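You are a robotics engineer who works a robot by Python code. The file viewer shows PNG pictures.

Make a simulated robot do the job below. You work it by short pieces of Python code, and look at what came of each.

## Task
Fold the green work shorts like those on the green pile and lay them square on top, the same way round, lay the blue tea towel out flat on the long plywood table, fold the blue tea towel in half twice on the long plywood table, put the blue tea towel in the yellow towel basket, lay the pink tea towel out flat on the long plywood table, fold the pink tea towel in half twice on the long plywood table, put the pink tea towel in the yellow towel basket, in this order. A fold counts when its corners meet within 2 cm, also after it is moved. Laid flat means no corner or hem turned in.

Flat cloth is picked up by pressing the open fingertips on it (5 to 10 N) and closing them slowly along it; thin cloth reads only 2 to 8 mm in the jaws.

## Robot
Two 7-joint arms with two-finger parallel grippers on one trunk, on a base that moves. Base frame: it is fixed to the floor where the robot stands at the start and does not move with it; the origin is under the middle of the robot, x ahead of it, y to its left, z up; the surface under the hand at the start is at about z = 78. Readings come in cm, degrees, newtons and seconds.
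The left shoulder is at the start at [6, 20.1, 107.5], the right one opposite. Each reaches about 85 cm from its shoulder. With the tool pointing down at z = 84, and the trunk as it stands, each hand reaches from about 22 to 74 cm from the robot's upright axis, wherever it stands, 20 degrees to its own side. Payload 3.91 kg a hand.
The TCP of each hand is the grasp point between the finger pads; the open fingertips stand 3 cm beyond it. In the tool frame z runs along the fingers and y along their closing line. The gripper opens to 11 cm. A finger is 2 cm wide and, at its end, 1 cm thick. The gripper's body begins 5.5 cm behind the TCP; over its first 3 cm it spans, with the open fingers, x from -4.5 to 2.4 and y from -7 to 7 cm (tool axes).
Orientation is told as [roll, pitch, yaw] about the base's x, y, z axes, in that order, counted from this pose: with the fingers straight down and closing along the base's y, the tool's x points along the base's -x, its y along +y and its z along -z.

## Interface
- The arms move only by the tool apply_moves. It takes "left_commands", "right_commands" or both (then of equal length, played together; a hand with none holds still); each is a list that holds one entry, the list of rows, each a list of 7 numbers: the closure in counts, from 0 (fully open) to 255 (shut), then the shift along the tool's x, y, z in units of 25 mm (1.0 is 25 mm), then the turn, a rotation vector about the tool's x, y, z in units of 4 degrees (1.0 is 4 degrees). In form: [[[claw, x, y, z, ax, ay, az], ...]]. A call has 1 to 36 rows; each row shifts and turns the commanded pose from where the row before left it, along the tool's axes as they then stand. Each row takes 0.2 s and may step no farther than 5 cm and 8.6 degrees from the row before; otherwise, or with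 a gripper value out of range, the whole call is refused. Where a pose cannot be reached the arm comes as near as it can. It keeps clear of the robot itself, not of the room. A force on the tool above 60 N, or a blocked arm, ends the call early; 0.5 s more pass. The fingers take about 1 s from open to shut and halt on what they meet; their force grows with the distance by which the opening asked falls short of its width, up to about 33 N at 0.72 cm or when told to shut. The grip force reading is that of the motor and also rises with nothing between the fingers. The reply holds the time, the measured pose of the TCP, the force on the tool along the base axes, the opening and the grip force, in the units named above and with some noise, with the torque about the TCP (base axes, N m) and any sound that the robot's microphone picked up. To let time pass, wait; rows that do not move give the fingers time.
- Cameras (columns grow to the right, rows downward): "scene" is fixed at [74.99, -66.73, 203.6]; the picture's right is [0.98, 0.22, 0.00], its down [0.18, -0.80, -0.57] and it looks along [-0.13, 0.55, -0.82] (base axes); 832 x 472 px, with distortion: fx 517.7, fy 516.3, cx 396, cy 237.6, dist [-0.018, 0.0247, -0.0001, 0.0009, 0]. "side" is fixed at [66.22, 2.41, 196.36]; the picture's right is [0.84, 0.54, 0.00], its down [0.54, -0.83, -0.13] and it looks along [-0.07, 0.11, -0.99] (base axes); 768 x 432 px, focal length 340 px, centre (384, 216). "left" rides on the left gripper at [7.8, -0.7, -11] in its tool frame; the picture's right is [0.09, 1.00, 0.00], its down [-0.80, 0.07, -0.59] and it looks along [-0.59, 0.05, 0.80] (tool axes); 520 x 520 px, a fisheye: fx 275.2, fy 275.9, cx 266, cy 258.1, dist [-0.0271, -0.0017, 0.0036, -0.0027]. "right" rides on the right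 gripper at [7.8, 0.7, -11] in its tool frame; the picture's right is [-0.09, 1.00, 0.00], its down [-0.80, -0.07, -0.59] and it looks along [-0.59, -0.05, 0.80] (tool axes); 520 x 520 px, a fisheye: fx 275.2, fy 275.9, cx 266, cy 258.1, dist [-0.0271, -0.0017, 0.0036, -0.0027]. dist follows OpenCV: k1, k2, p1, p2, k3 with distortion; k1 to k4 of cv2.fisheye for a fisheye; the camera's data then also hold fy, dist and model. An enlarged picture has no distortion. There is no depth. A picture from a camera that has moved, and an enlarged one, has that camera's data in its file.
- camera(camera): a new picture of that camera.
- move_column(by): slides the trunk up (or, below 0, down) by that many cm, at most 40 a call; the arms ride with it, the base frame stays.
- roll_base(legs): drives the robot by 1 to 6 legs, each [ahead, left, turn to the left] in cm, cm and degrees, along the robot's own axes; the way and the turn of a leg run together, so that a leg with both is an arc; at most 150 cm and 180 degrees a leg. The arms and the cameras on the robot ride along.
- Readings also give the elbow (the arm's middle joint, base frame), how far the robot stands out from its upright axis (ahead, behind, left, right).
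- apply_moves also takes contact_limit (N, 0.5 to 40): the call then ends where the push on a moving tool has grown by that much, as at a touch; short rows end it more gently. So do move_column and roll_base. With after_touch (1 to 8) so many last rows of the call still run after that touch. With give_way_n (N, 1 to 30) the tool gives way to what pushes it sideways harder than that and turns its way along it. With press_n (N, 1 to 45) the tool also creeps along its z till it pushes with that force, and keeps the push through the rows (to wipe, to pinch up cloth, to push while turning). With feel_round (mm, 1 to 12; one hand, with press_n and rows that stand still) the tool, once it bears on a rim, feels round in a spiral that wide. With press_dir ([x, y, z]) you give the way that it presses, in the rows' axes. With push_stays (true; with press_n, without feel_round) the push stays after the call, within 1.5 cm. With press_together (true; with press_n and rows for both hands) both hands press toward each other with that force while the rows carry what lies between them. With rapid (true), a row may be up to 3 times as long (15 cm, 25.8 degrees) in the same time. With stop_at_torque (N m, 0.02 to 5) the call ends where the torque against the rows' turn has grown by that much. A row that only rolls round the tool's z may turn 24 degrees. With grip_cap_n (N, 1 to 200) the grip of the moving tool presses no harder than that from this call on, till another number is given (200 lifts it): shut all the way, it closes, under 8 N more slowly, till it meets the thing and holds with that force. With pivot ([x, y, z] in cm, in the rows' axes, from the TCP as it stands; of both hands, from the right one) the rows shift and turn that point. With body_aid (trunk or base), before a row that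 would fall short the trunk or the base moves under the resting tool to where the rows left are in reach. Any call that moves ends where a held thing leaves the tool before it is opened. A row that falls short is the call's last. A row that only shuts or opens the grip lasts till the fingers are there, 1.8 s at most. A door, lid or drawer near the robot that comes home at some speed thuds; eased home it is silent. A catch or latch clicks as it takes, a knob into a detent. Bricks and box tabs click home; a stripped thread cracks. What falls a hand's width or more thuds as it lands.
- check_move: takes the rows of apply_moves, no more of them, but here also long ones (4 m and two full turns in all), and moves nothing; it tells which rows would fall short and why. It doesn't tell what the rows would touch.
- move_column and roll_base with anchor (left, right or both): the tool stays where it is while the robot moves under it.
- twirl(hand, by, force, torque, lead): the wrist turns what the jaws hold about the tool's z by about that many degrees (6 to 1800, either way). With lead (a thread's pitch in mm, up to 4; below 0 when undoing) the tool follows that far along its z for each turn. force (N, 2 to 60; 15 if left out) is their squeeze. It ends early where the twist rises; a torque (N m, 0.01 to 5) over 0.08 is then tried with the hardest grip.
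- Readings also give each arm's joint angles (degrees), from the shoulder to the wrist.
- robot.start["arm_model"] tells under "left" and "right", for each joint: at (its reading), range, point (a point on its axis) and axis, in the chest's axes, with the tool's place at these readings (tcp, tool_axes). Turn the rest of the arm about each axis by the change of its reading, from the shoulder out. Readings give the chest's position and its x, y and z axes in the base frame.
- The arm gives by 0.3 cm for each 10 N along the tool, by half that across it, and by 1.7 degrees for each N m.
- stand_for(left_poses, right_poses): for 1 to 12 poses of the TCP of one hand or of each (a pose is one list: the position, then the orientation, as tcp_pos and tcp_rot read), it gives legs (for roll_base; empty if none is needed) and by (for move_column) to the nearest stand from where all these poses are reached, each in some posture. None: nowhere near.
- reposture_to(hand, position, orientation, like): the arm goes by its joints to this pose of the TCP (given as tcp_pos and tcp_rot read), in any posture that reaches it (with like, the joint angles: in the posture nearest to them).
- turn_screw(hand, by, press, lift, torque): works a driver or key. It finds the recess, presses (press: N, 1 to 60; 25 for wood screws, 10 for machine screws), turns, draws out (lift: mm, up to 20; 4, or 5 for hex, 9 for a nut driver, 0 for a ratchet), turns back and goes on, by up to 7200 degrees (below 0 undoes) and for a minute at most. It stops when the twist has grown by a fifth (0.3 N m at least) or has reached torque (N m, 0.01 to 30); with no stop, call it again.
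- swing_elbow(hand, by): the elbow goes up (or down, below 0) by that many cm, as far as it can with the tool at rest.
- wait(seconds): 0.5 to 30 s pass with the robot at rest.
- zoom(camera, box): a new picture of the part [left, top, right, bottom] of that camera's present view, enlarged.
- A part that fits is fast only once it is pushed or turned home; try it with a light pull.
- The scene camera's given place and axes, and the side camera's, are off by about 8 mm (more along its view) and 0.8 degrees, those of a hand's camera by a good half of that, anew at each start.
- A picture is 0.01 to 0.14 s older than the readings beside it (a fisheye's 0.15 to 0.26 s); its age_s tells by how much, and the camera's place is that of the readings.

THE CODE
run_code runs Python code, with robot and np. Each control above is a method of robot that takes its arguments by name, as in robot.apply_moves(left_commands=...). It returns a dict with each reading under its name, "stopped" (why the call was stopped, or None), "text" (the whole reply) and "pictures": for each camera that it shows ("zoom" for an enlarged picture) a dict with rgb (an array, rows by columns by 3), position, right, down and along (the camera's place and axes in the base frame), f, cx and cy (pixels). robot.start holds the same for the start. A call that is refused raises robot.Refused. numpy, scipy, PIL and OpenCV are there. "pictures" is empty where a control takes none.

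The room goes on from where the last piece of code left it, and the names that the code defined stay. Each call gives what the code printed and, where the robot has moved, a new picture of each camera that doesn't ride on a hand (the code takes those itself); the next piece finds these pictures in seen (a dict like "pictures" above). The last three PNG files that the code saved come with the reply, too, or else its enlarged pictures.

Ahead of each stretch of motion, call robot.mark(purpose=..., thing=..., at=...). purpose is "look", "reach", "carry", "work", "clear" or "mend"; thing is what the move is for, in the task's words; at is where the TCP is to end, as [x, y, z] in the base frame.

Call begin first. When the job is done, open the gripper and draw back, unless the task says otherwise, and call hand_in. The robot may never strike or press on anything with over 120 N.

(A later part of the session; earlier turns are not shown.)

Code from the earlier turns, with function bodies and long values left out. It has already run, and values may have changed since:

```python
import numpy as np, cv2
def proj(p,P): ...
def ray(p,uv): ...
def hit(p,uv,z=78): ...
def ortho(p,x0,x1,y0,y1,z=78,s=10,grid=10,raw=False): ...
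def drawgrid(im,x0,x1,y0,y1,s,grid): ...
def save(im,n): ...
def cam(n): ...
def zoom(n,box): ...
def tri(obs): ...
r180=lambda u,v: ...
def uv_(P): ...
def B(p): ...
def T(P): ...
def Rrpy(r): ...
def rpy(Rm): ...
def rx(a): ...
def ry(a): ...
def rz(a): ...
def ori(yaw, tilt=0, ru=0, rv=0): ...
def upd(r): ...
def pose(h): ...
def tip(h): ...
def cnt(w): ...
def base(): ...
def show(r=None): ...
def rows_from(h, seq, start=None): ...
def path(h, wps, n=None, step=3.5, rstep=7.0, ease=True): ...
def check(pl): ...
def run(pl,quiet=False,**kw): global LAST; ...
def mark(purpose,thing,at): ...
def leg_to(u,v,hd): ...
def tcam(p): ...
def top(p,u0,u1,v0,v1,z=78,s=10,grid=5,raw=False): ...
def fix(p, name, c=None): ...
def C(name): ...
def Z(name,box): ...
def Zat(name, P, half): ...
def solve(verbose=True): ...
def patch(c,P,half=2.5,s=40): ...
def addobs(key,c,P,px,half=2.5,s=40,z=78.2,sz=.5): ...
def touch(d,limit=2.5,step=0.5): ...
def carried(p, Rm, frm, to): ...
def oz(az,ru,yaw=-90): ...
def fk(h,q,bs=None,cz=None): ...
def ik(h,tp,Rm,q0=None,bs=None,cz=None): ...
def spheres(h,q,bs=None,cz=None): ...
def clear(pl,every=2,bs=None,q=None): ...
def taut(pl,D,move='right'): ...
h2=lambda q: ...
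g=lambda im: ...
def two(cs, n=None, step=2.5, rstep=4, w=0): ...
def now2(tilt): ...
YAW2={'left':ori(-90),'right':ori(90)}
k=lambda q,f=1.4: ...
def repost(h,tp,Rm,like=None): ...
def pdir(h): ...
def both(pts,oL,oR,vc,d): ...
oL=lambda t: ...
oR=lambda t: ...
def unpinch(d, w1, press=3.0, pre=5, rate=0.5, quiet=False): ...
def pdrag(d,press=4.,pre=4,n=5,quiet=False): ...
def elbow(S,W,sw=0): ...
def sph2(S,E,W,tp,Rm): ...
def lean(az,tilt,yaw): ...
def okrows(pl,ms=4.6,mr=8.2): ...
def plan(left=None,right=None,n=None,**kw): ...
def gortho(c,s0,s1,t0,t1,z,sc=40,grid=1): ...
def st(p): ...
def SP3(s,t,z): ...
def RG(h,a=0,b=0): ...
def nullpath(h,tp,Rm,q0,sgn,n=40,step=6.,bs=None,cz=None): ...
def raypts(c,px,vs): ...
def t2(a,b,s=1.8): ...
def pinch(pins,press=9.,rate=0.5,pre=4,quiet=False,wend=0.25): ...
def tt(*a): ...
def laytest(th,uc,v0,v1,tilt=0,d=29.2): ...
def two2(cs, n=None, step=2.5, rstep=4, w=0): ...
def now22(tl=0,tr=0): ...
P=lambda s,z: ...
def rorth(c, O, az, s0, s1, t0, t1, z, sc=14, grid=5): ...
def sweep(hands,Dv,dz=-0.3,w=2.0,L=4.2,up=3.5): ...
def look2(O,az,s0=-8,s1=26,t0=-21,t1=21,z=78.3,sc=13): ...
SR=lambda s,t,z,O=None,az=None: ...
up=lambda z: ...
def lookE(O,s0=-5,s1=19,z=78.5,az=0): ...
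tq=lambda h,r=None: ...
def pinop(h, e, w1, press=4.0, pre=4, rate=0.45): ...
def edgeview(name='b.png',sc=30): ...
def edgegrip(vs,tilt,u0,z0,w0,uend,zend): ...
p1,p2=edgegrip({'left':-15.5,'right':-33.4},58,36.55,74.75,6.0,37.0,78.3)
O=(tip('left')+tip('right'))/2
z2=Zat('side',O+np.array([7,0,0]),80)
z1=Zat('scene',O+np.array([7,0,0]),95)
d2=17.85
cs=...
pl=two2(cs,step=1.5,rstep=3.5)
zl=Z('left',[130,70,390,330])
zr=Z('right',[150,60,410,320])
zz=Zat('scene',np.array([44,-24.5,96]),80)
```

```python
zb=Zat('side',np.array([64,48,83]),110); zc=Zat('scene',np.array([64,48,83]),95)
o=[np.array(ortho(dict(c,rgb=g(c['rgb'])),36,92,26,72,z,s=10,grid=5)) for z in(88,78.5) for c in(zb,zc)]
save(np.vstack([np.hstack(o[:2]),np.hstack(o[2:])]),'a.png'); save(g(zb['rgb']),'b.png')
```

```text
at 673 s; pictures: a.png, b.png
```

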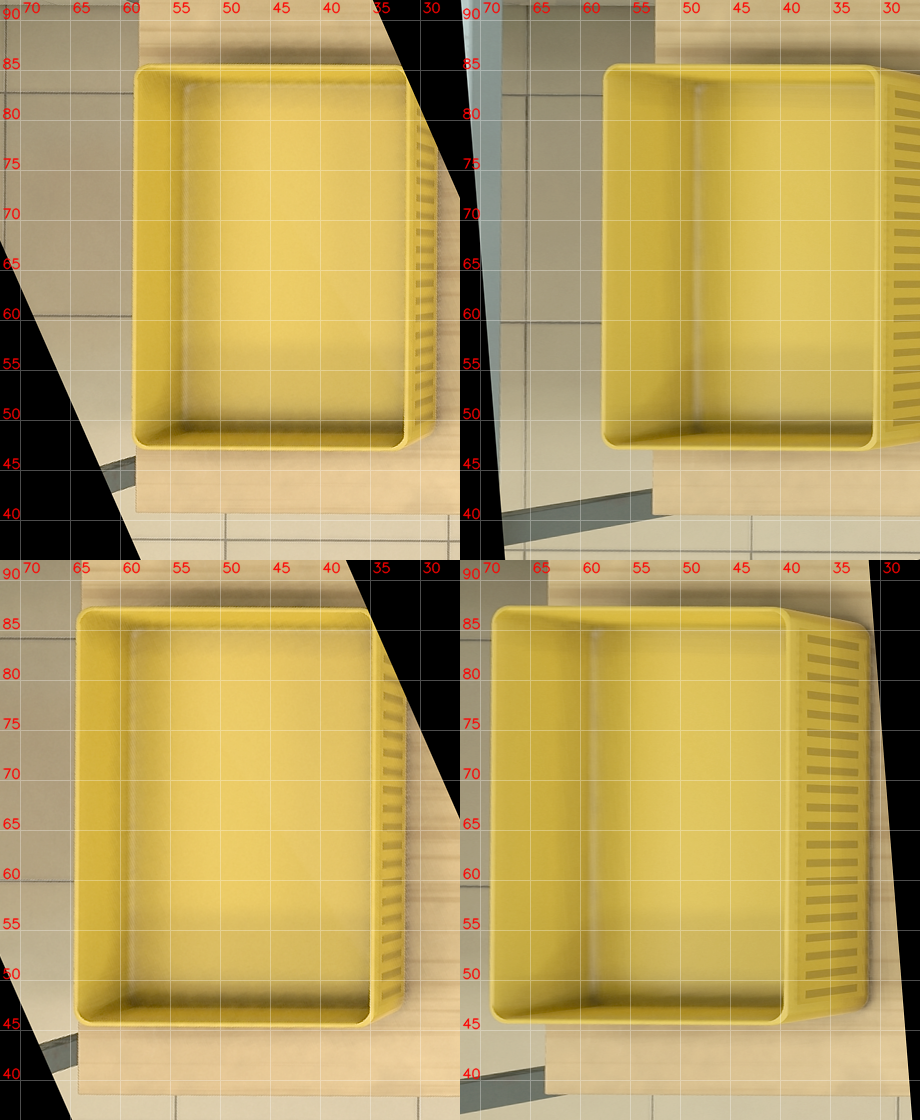

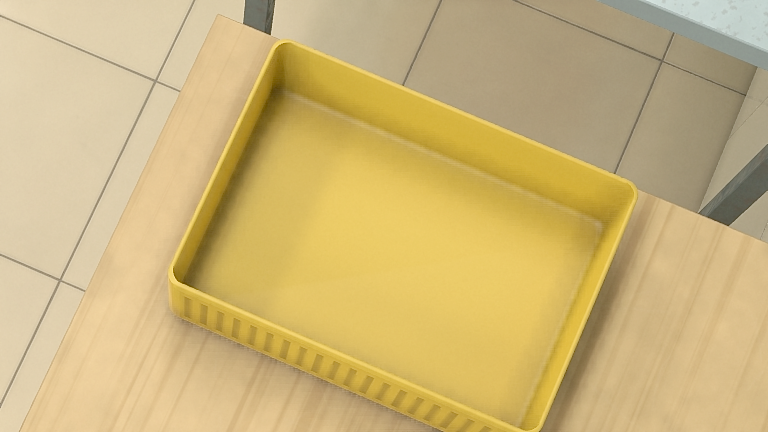

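```python
mark('carry','blue tea towel',(69,45.1,80))
upd(robot.roll_base(legs=[leg_to(12,45.4,0)])); show()
cl=C('left'); cr=C('right')
o=[np.array(ortho(dict(c,rgb=g(c['rgb'])),42,92,26,66,z,s=10,grid=5)) for z in(86.2,78.5) for c in(cl,cr)]
save(np.vstack([np.hstack(o[:2]),np.hstack(o[2:])]),'a.png'); save(np.hstack([g(cl['rgb']),g(cr['rgb'])]),'c.png')
```

```text
left tip [ 74.54  54.27 104.09] zdir [ 0.21 -0.   -0.98] w 1.46 gf 13.9 F [ 0.1  0.3 -0.4] q [-0.4, 49.2, 36.4, 63.7, -51.7, 76.7, -52.4] elb [ 44.  73. 129.]
right tip [ 74.74  36.35 103.7 ] zdir [ 0.19 -0.   -0.98] w 0.5 gf 13.5 F [ 0.   0.1 -0.6] q [-0.9, 50.5, 36.1, 61.8, -51.4, 78.0, -53.5] elb [ 45.  18. 128.]
base [12.3 45.5 -0.2] chest z 108.2 t 676.7
at 678 s; pictures: scene, side, a.png, c.png
```

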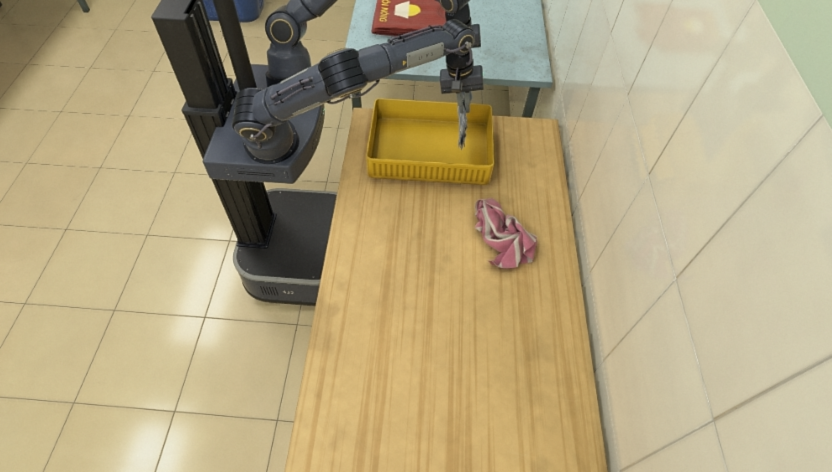

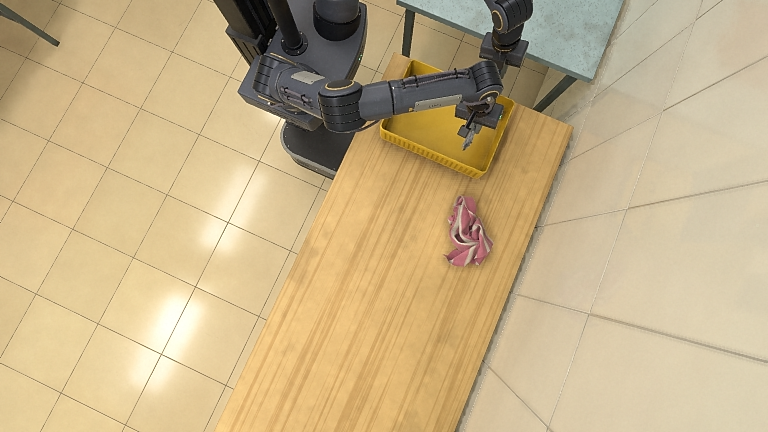

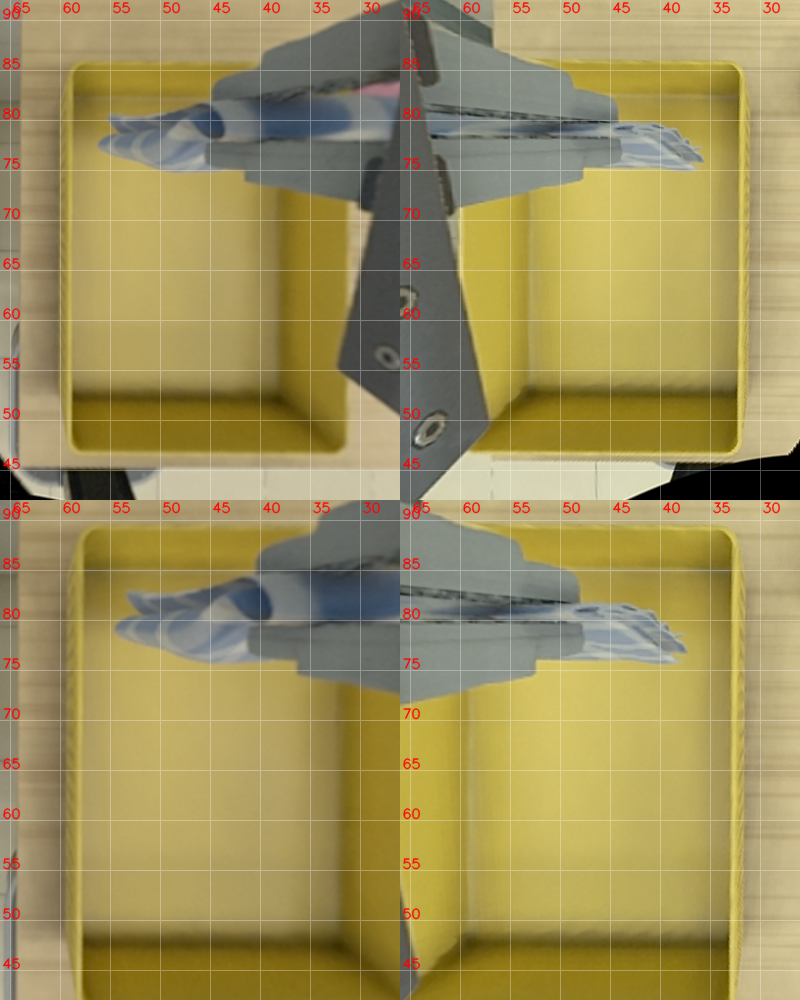

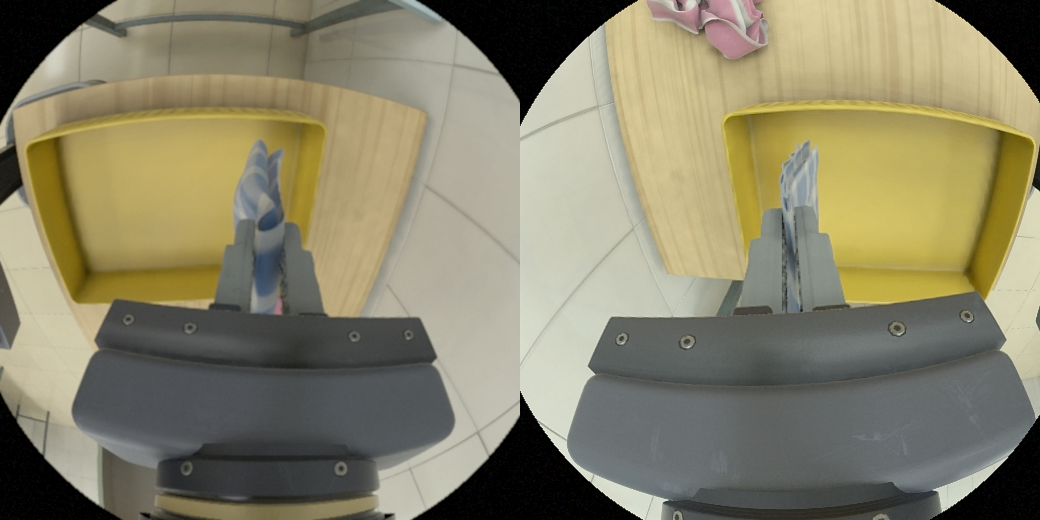

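```python
vb=45.15
cs=[now22(12,11),((81.0,vb,96.5),0,14,14,d2),((81.3,vb,92.0),0,16,16,d2),((75.5,vb,86.0),0,27,27,d2),((68.5,vb,80.2),0,40,40,d2)]
pl=two2(cs,step=1.5,rstep=3); print(check(pl)['text'][:200]); clear(pl,5)
run(pl)
E3=np.array([68.5,vb,0]); cl,cr=lookE(E3,z=78.8)
save(np.hstack([g(cl['rgb']),g(cr['rgb'])]),'c.png')
```

```text
24 rows: every row is in reach
every row is in reach
row, arm-arm gap, ik err [(0, 5.9, 0.0), (5, 5.9, 0.0), (10, 5.8, 0.0), (15, 5.8, 0.0), (20, 5.8, 0.0), (23, 5.8, 0.0)]
{'left': array([  13.,   66.,   30.,  108., -133.,   52.,   23.]), 'right': array([  14.,   65.,   30.,  108., -134.,   51.,   22.])}
left tip [68.42 54.03 80.19] zdir [ 0.64 -0.   -0.77] w 1.46 gf 14.5 F [ 0.7  0.5 -0.4] q [0.1, 60.5, 14.5, 109.3, -134.2, 43.0, 36.3] elb [ 48.  71. 124.]
right tip [68.49 36.25 80.22] zdir [ 0.64  0.01 -0.76] w 0.5 gf 13.3 F [ 0.1 -0.  -0.5] q [0.8, 60.1, 14.5, 109.5, -135.3, 42.3, 36.5] elb [ 48.  19. 124.]
base [12.3 45.5 -0.2] chest z 108.21 t 683.7
at 684 s; pictures: scene, side, a.png, b.png, c.png
```

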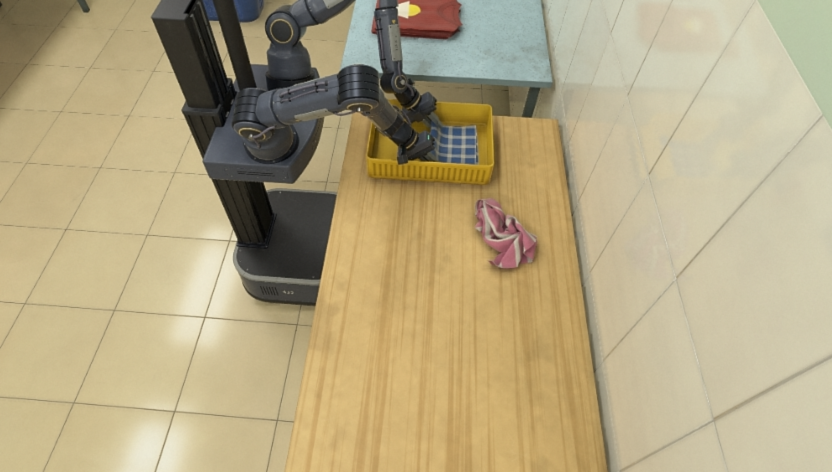

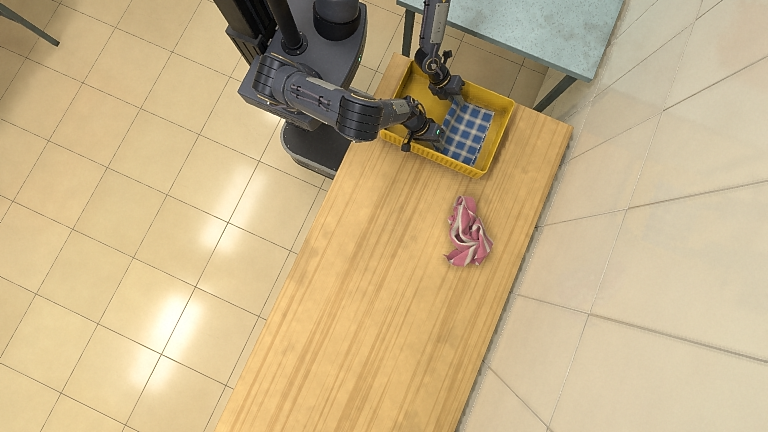

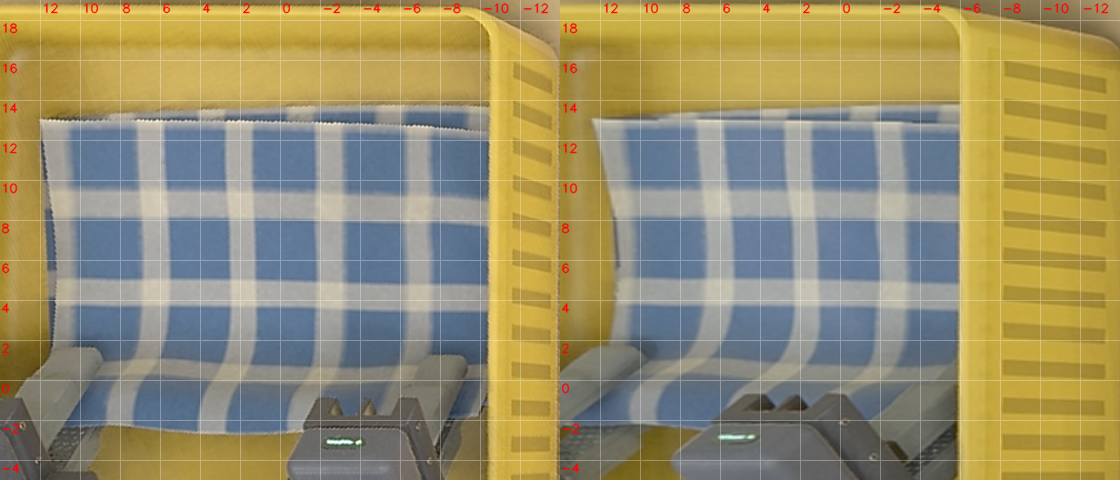

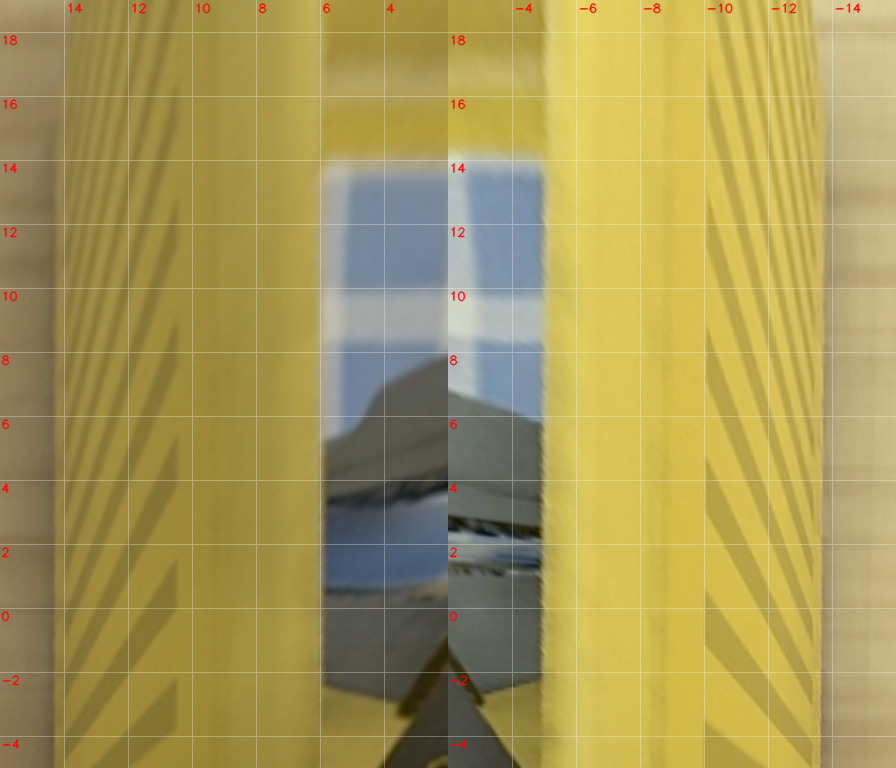

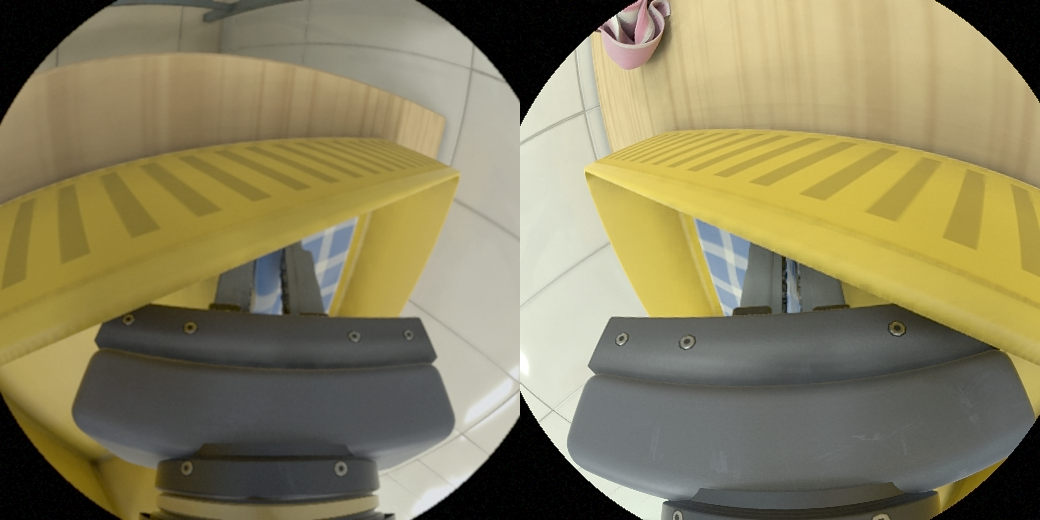

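```python
mark('clear','blue tea towel',(70,45.1,96))
pl={}
for h,w in(('left',2.9),('right',2.2)):
    p=tip(h); seq=[(0,0,40),(-0.1,0,40),(-0.3,0,39),(-0.7,0,37),(-1.4,-0.05,34),(-2.3,-0.1,30),(-3.2,-0.1,26),(-4.0,0.3,22),(-4.5,1.5,17),(-4.5,3.5,12),(-4.0,6,8),(-3,8.7,4),(-1.6,11.2,2),(0,13.2,0),(1.1,14.3,0),(1.5,14.7,0)]
    pl[h]=[(p+np.array([a,0,b]),ry(-t)@YAW2[h],w) for a,b,t in seq]
print(okrows(pl),check(pl)['text'][:100]); run(pl,grip_cap_n=200)
upd(robot.wait(seconds=1.0))
zl=Z('left',[200,70,420,290]); zr=Z('right',[120,60,340,280])
save(np.hstack([rorth(zl,E3,0,-5,18,2,15,78.8,sc=32,grid=2),rorth(zr,E3,0,-5,18,-15,-2,78.8,sc=32,grid=2)]),'b.png')
save(np.hstack([g(zl['rgb']),g(zr['rgb'])]),'c.png')
z2=Zat('side',E3+np.array([6,0,78.8]),75); z1=Zat('scene',E3+np.array([6,0,78.8]),70)
save(np.hstack([rorth(z2,E3,0,-5,19,-14,14,78.8,sc=20,grid=2),rorth(z1,E3,0,-5,19,-14,14,78.8,sc=20,grid=2)]),'a.png')
```

```text
16 rows: every row is in reach
True every row is in reach
left tip [69.98 54.12 94.87] zdir [ 0. -0. -1.] w 2.85 gf 0.1 F [-0.3  0.  -0.6] q [0.6, 53.7, 30.0, 70.0, -44.6, 74.1, -51.9] elb [ 46.  73. 127.]
right tip [70.04 36.35 94.84] zdir [-0.   -0.01 -1.  ] w 2.2 gf 0.0 F [ 0.2  0.2 -0.3] q [0.2, 54.0, 29.4, 69.3, -44.5, 74.7, -52.7] elb [ 46.  18. 127.]
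base [12.3 45.5 -0.2] chest z 108.21 t 687.5
at 688 s; pictures: scene, side, b.png, c.png, a.png
```

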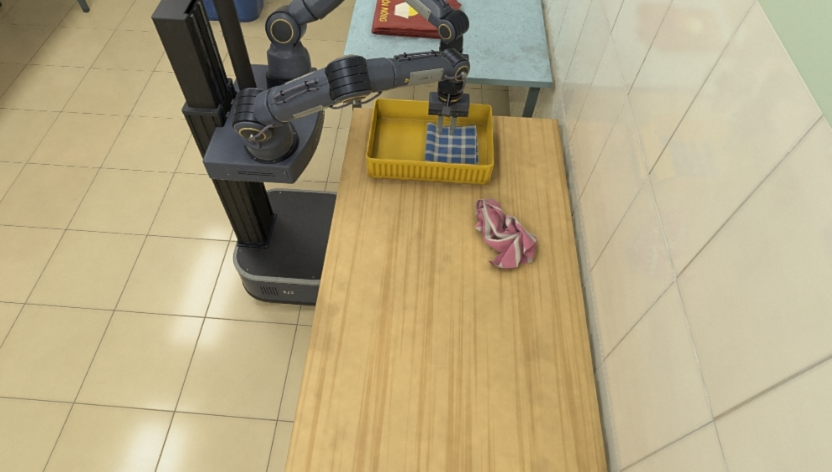

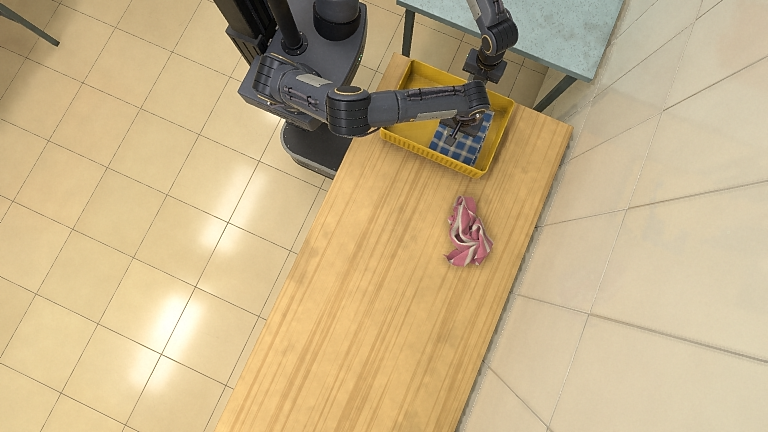

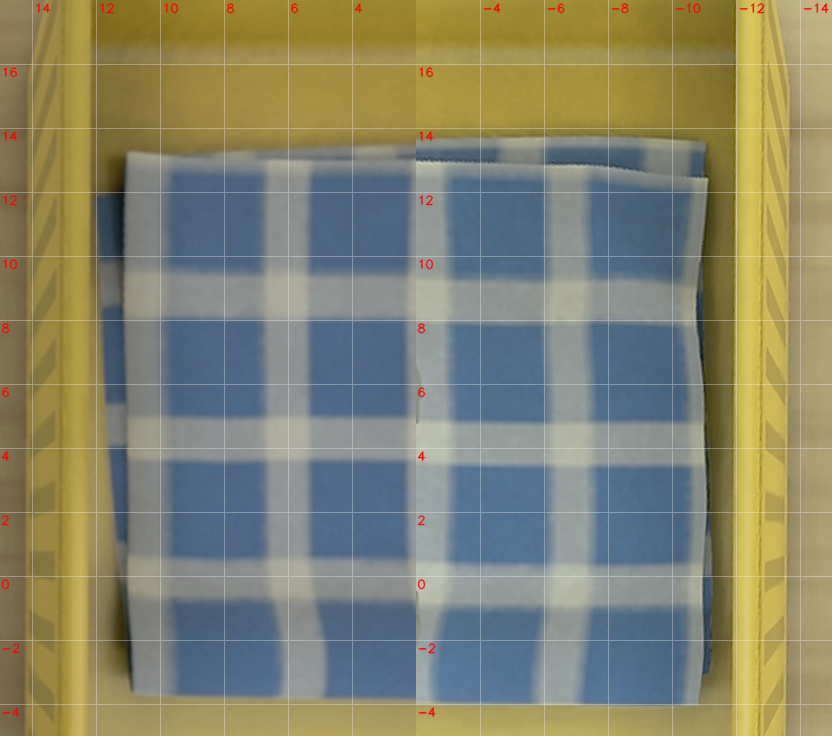

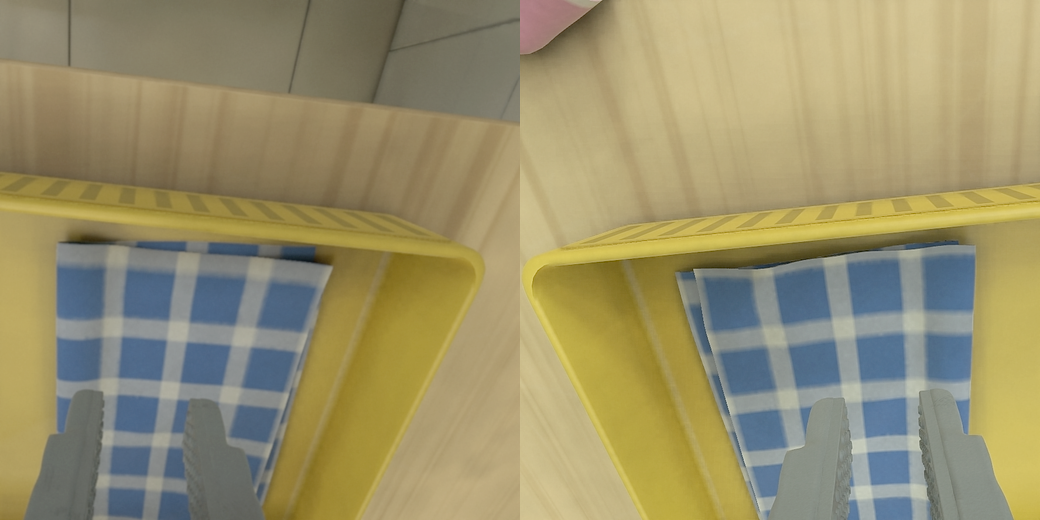

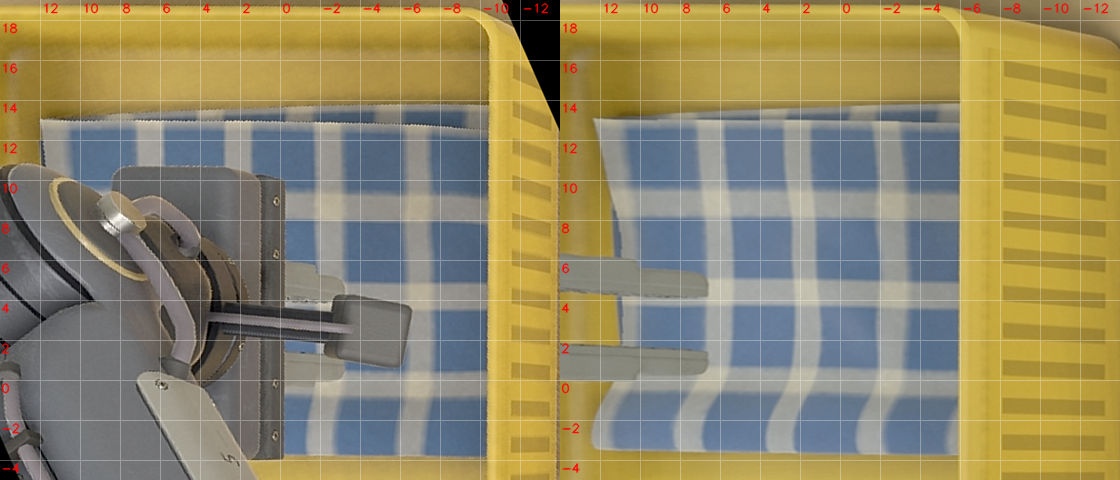

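```python
PK=np.array([89.5,12,80.0])
zs=Zat('side',PK,72); zc=Zat('scene',PK,68); save(g(zs['rgb']),'a.png'); save(g(zc['rgb']),'b.png')
cr=C('right'); a=proj(cr,PK); print(a)
zr=Z('right',[60,0,260,200]); save(g(zr['rgb']),'c.png')
```

```text
[75.58705446  2.06947841]
at 688 s; pictures: a.png, b.png, c.png
```

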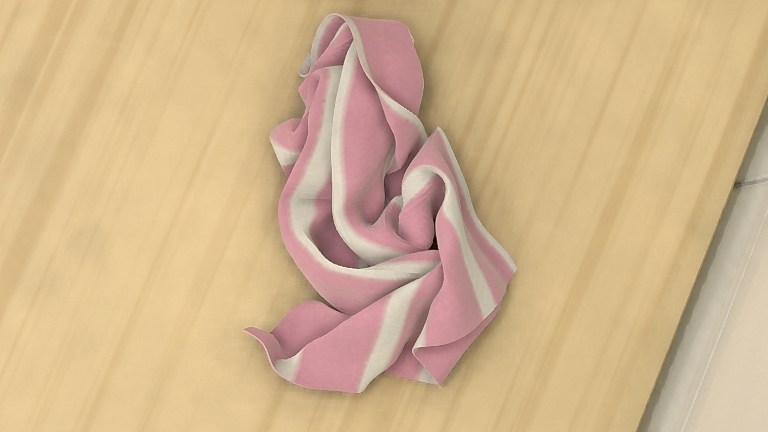

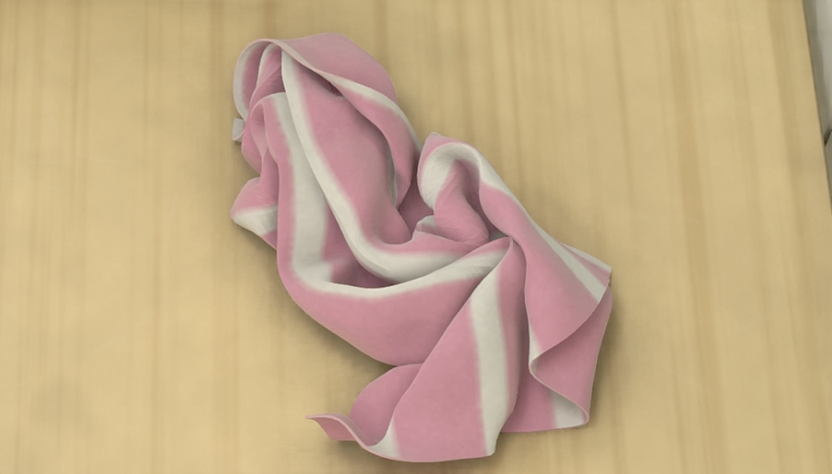

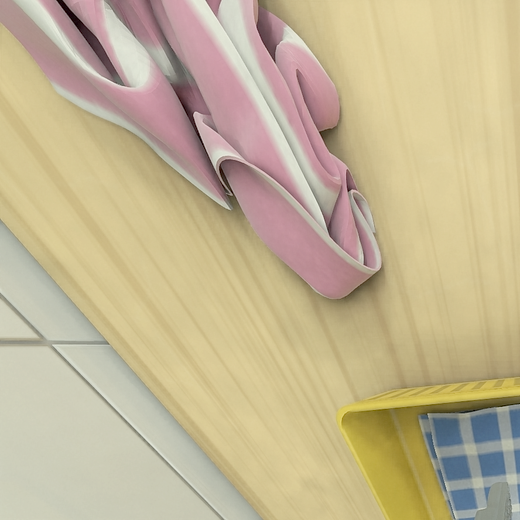

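```python
X,err=tri([(zs,(244,329)),(zc,(306,417))]); print(X,err)
s1=Zat('side',X+np.array([2.5,0.5,0]),22); c1=Zat('scene',X+np.array([2.5,0.5,0]),22); save(g(s1['rgb']),'a.png'); save(g(c1['rgb']),'b.png')
```

```text
[83.89790971  1.67557319 79.9879858 ] [0.03, 0.03]
at 688 s; pictures: a.png, b.png
```

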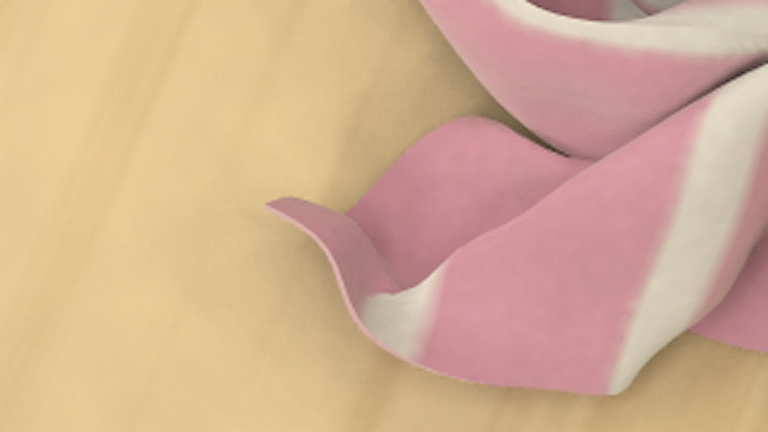

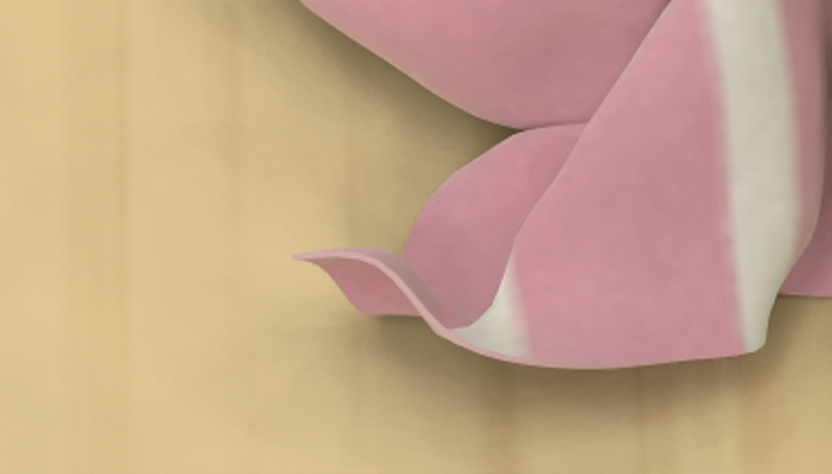

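```python
for n,a,b in(('corner',(266,206),(293,258)),('infl',(325,247),(385,264)),('w1l',(360,323),(450,333)),('w1r',(413,357),(528,358)),('w2l',(612,392),(745,352)),('long',(465,118),(505,137)),('long2',(345,213),(415,240)),('long1',(292,198),(362,312))):
    X,e_=tri([(s1,a),(c1,b)]); print(n,np.round(X,2),e_)
print(np.round(hit(c1,(362,312),78.15),2),np.round(hit(c1,(415,316),78.15),2),np.round(hit(s1,(345,213),78.15),2),np.round(hit(s1,(292,198),78.15),2))
# trace the short edge by epipolar matching
S=np.array([(266,206),(290,217),(312,233),(328,253),(338,280),(347,305),(362,325),(385,345),(413,357),(460,378),(520,388),(612,392)],float)
Cc=np.array([(293,258),(325,254),(355,254),(380,262),(400,280),(420,305),(440,327),(470,344),(500,354),(528,358),(580,366),(660,361),(745,352)],float)
from scipy.interpolate import interp1d
fc=interp1d(np.arange(len(Cc)),Cc,axis=0)(np.linspace(0,len(Cc)-1,200))
for a in S:
    best=min((tri([(s1,a),(c1,b)]) for b in fc),key=lambda r:np.linalg.norm(np.cross(r[0]-s1['position'],ray(s1,a)))); print(np.round(best[0],2))
```

```text
corner [83.84  1.59 80.1 ] [0.01, 0.01]
infl [85.34  1.25 80.62] [0.1, 0.1]
w1l [86.62  0.1  80.24] [0.03, 0.03]
w1r [88.05 -0.09 79.84] [0.08, 0.08]
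w2l [92.35  1.02 78.8 ] [0.02, 0.02]
long [87.61  5.13 79.18] [0.41, 0.41]
long2 [85.77  2.13 80.11] [0.33, 0.33]
long1 [85.12  2.19 77.42] [0.42, 0.42]
[85.42  1.75 78.15] [86.4   1.74 78.15] [85.76  2.3  78.15] [84.59  2.13 78.15]
[83.84  1.59 80.1 ]
[84.35  1.56 80.34]
[84.86  1.41 80.65]
[85.3   1.14 80.87]
[85.7   0.7  80.91]
[86.12  0.31 80.67]
[8.664e+01 7.000e-02 8.030e+01]
[87.28 -0.11 80.11]
[87.96 -0.09 79.88]
[ 8.91e+01 -8.00e-02  7.97e+01]
[90.4   0.25 79.46]
[92.35  1.02 78.8 ]
at 688 s; pictures: none, as the robot has not moved
```

```python
G=np.array([85.85,1.35,78.9]); RG_=ori(0,37); dG=RG_[:,2]; print(np.round(dG,2),np.round(RG_[:,0],2))
mark('reach','pink tea towel',G)
upd(robot.roll_base(legs=[leg_to(12,-20,0)])); show()
pl=plan(left=[(G-dG*11+np.array([0,-1.5,0]),ori(-18,28),3.8),(G-dG*5.0,RG_,3.8)],step=2.2,rstep=7)
print(check(pl)['text'][:200]); pl2=dict(pl,right=[(tip('right'),pose('right')[1],2.2)]*len(pl['left'])); clear(pl2,3)
```

```text
[ 0.6  0.  -0.8] [-0.8  0.  -0.6]
left tip [ 69.54 -10.91  94.88] zdir [ 0. -0. -1.] w 2.85 gf 0.0 F [ 0.1 -0.1  0.4] q [0.6, 53.7, 30.0, 70.1, -44.7, 74.0, -51.8] elb [ 45.   8. 127.]
right tip [ 69.57 -28.64  94.88] zdir [-0.   -0.01 -1.  ] w 2.2 gf 0.0 F [ 0.3 -0.5 -0.4] q [0.2, 53.9, 29.4, 69.4, -44.5, 74.6, -52.7] elb [ 45. -47. 127.]
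base [ 11.7 -19.4  -0.3] chest z 108.21 t 692.2
16 rows: every row is in reach
every row is in reach
row, arm-arm gap, ik err [(0, 6.3, 0.0), (3, 10.9, 0.0), (6, 14.8, 0.0), (9, 17.0, 0.0), (12, 19.4, 0.0), (15, 19.4, 0.0)]
{'left': array([ -6.,  62., -16.,  75., -32.,   7.,  27.]), 'right': array([ -0.,  55.,  29.,  67., -45.,  75., -54.])}
at 692 s; pictures: scene, side
```

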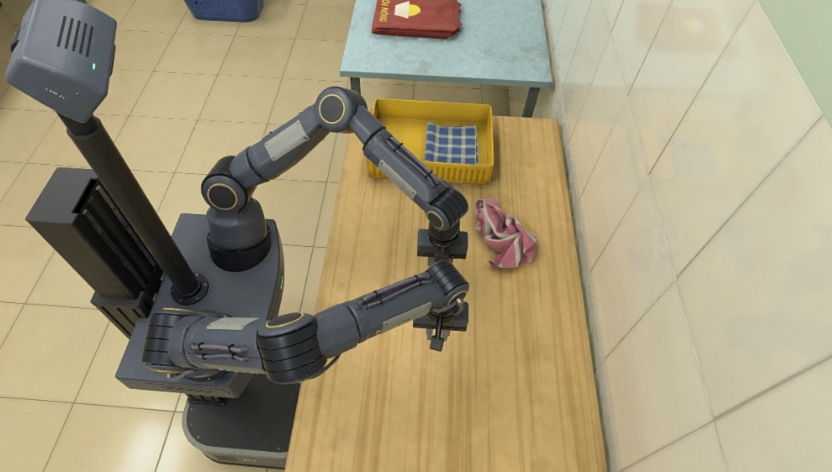

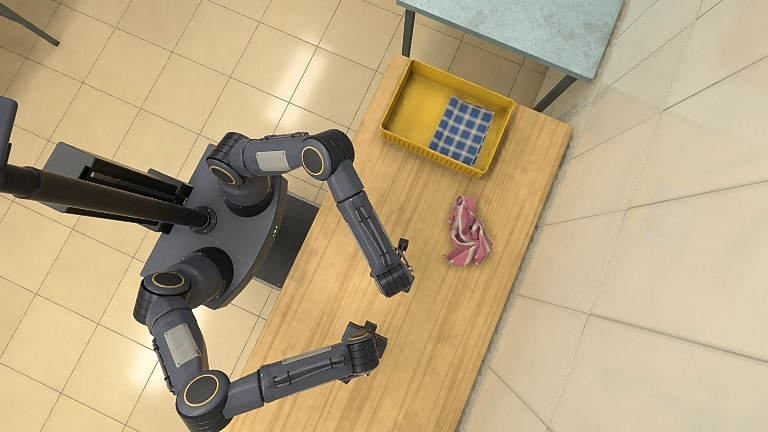

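```python
G=np.array([85.5,1.35,78.75]); RG_=ori(0,28); dG=RG_[:,2]
pl=plan(left=[(G-dG*10+np.array([0,-1.5,0]),ori(-18,20),3.8),(G-dG*4.5,RG_,3.8)],step=2.2,rstep=7)
print(check(pl)['text'][:200]); run(pl)
zl=Z('left',[160,110,380,330]); save(g(zl['rgb']),'c.png')
for P_ in([83.84,1.59,80.1],[84.86,1.41,80.65],[85.7,0.7,80.9],[86.62,0.1,80.24],[85.3,1.8,78.2]): print(np.round(proj(zl,np.array(P_))))
save(g(Zat('scene',np.array([85,1,80]),40)['rgb']),'b.png')
```

```text
16 rows: every row is in reach
every row is in reach
left tip [83.35  1.23 82.77] zdir [ 0.47 -0.   -0.88] w 3.75 gf 0.0 F [ 0.   0.1 -0.2] q [3.5, 61.9, 1.7, 67.8, -43.6, 25.9, 27.7] elb [ 48.   8. 123.]
right tip [ 69.57 -28.72  94.87] zdir [-0.   -0.01 -1.  ] w 2.2 gf 0.1 F [ 0.4 -0.5 -0.4] q [0.2, 53.9, 29.4, 69.5, -44.6, 74.5, -52.6] elb [ 45. -47. 127.]
base [ 11.7 -19.4  -0.3] chest z 108.24 t 695.8
[265. 253.]
[256. 283.]
[234. 300.]
[218. 296.]
[268. 235.]
at 696 s; pictures: scene, side, c.png, b.png
```

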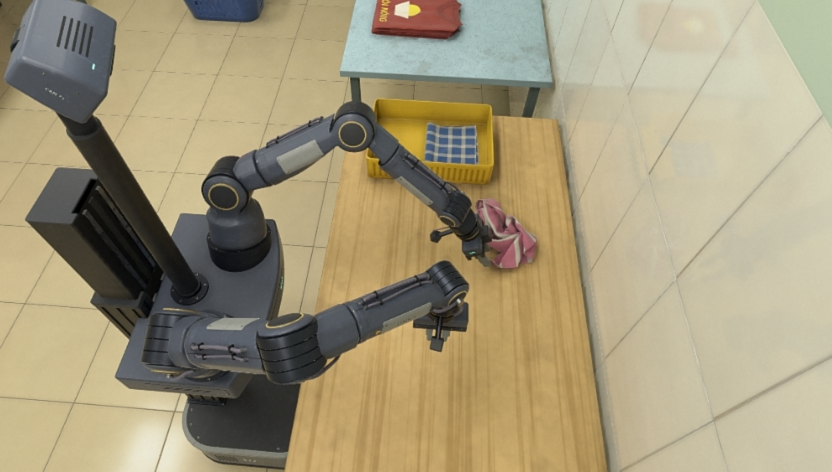

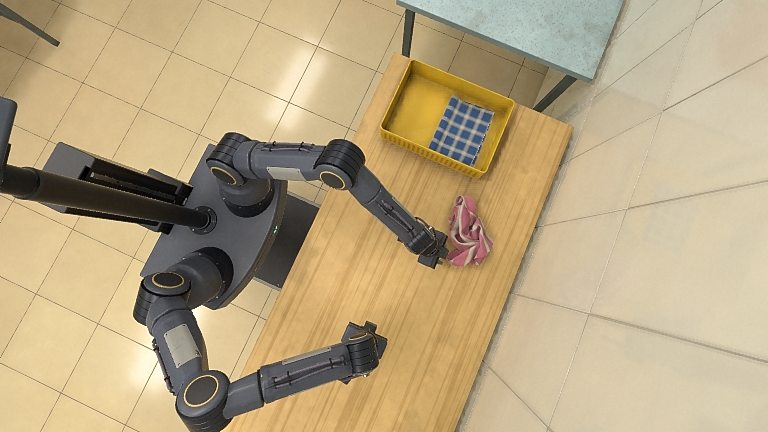

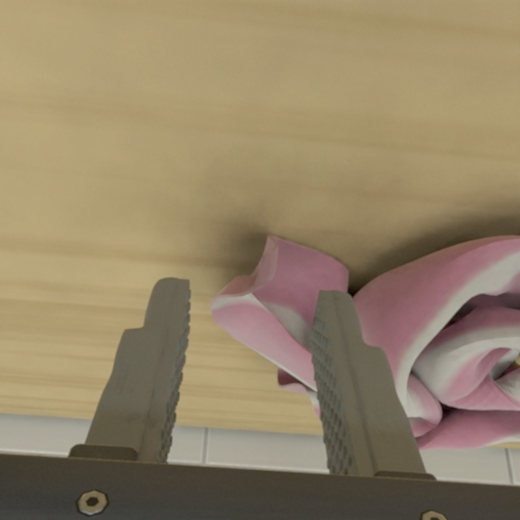

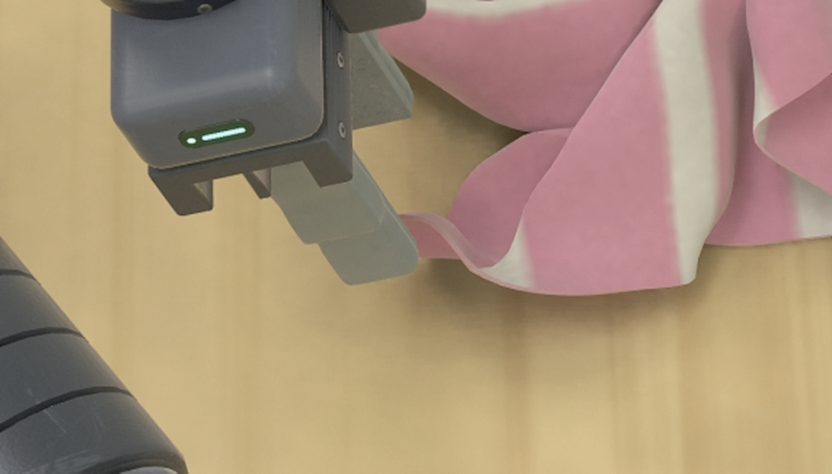

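```python
G=np.array([85.6,1.45,78.7])
pl=plan(left=[(G,RG_,3.6)],step=1.0); pl['left']+=[(G,RG_,2.2),(G,RG_,0),(G,RG_,0),(G,RG_,0),(G,RG_,0)]
run(pl)
zl=Z('left',[190,150,350,310]); save(g(zl['rgb']),'c.png')
save(g(Zat('scene',np.array([85,1,80]),30)['rgb']),'b.png')
```

```text
left tip [85.62  1.55 78.62] zdir [ 0.47  0.   -0.88] w 0.19 gf 33.6 F [ 0.6  0.5 -0.3] q [5.7, 70.1, 3.2, 58.1, -42.6, 27.0, 24.1] elb [ 50.   7. 118.]
right tip [ 69.58 -28.71  94.87] zdir [-0.   -0.01 -1.  ] w 2.2 gf 0.0 F [ 0.3 -0.2 -0.4] q [0.2, 53.9, 29.4, 69.5, -44.6, 74.5, -52.6] elb [ 45. -47. 127.]
base [ 11.7 -19.4  -0.3] chest z 108.24 t 699.2
at 699 s; pictures: scene, side, c.png, b.png
```

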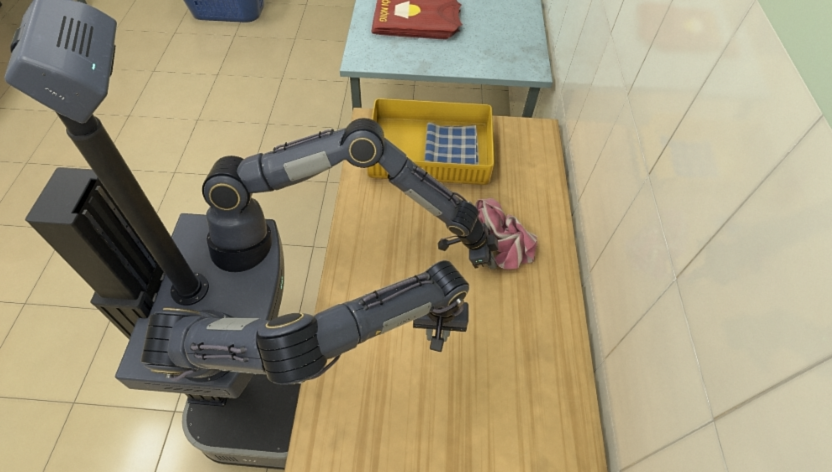

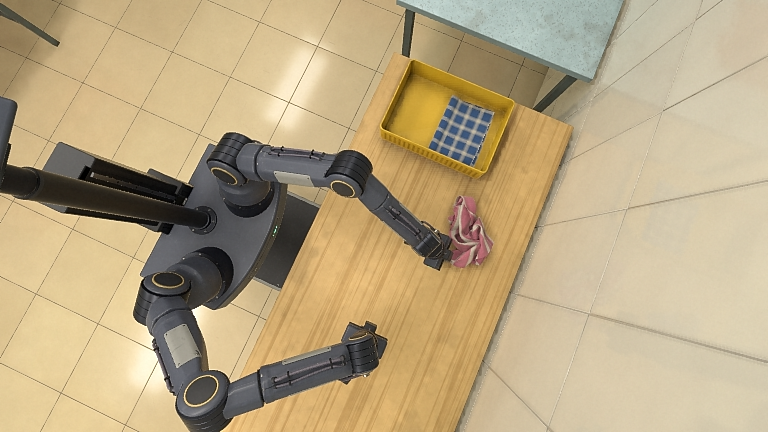

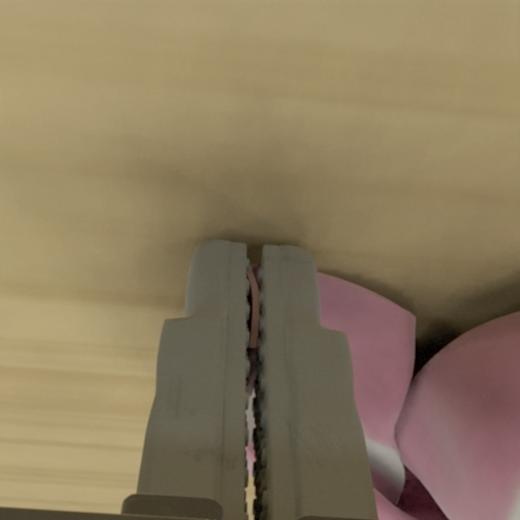

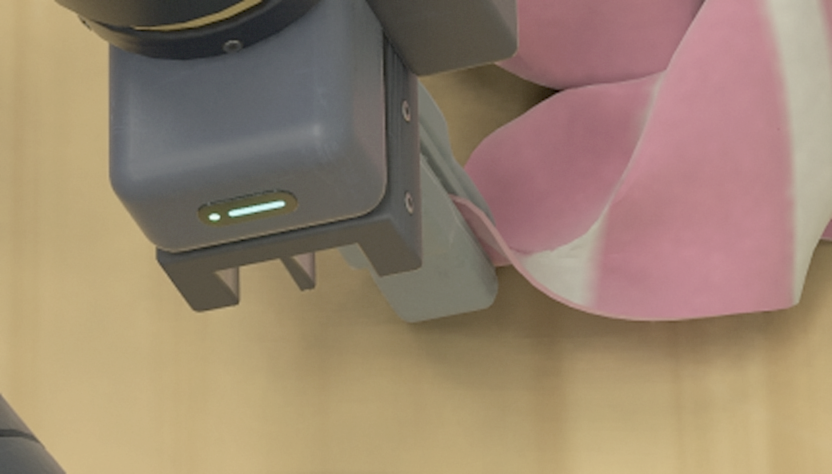

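```python
mark('work','pink tea towel',(30,-6,124))
pl=plan(left=[((84.5,0.5,88),ori(-8,22),0),((75,-3,108),ori(-50,8,0,10),0),((56,-6,124),ori(-90,0,0,12),0)],
        right=[((64,-29,96),rx(40)@YAW2['right'],3.0),((55.5,-24,94.5),rx(86)@YAW2['right'],3.0)],step=2.2,rstep=6)
print(check(pl)['text'][:200]); clear(pl,5); run(pl)
save(g(Z('scene',[300,120,580,400])['rgb']),'b.png')
cl=C('left'); cr=C('right'); save(np.hstack([g(cl['rgb']),g(cr['rgb'])]),'c.png')
```

```text
28 rows: every row is in reach
every row is in reach
row, arm-arm gap, ik err [(0, 20.7, 0.0), (5, 23.7, 0.0), (10, 24.0, 0.0), (15, 27.7, 0.0), (20, 29.3, 0.0), (25, 29.3, 0.0), (27, 29.3, 0.0)]
{'left': array([ -2.,  15.,  37.,  75., -32.,  95., -56.]), 'right': array([  62.,   84.,   67.,  103.,  -10.,   46., -100.])}
left tip [ 56.14  -6.16 124.14] zdir [ 0.2   0.   -0.98] w 0.19 gf 33.2 F [ 0.4 -0.1 -0.6] q [-2.7, 14.3, 36.5, 75.4, -31.6, 95.2, -55.6] elb [ 27.  11. 139.]
right tip [ 55.51 -24.12  94.47] zdir [ 0.    1.   -0.07] w 2.91 gf 0.0 F [-1.1 -2.  -5.5] q [61.7, 81.5, 65.4, 104.3, -6.6, 45.0, -102.9] elb [ 34. -69. 103.]
base [ 11.7 -19.4  -0.3] chest z 108.21 t 705.2
at 707 s; pictures: scene, side, b.png, c.png
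```

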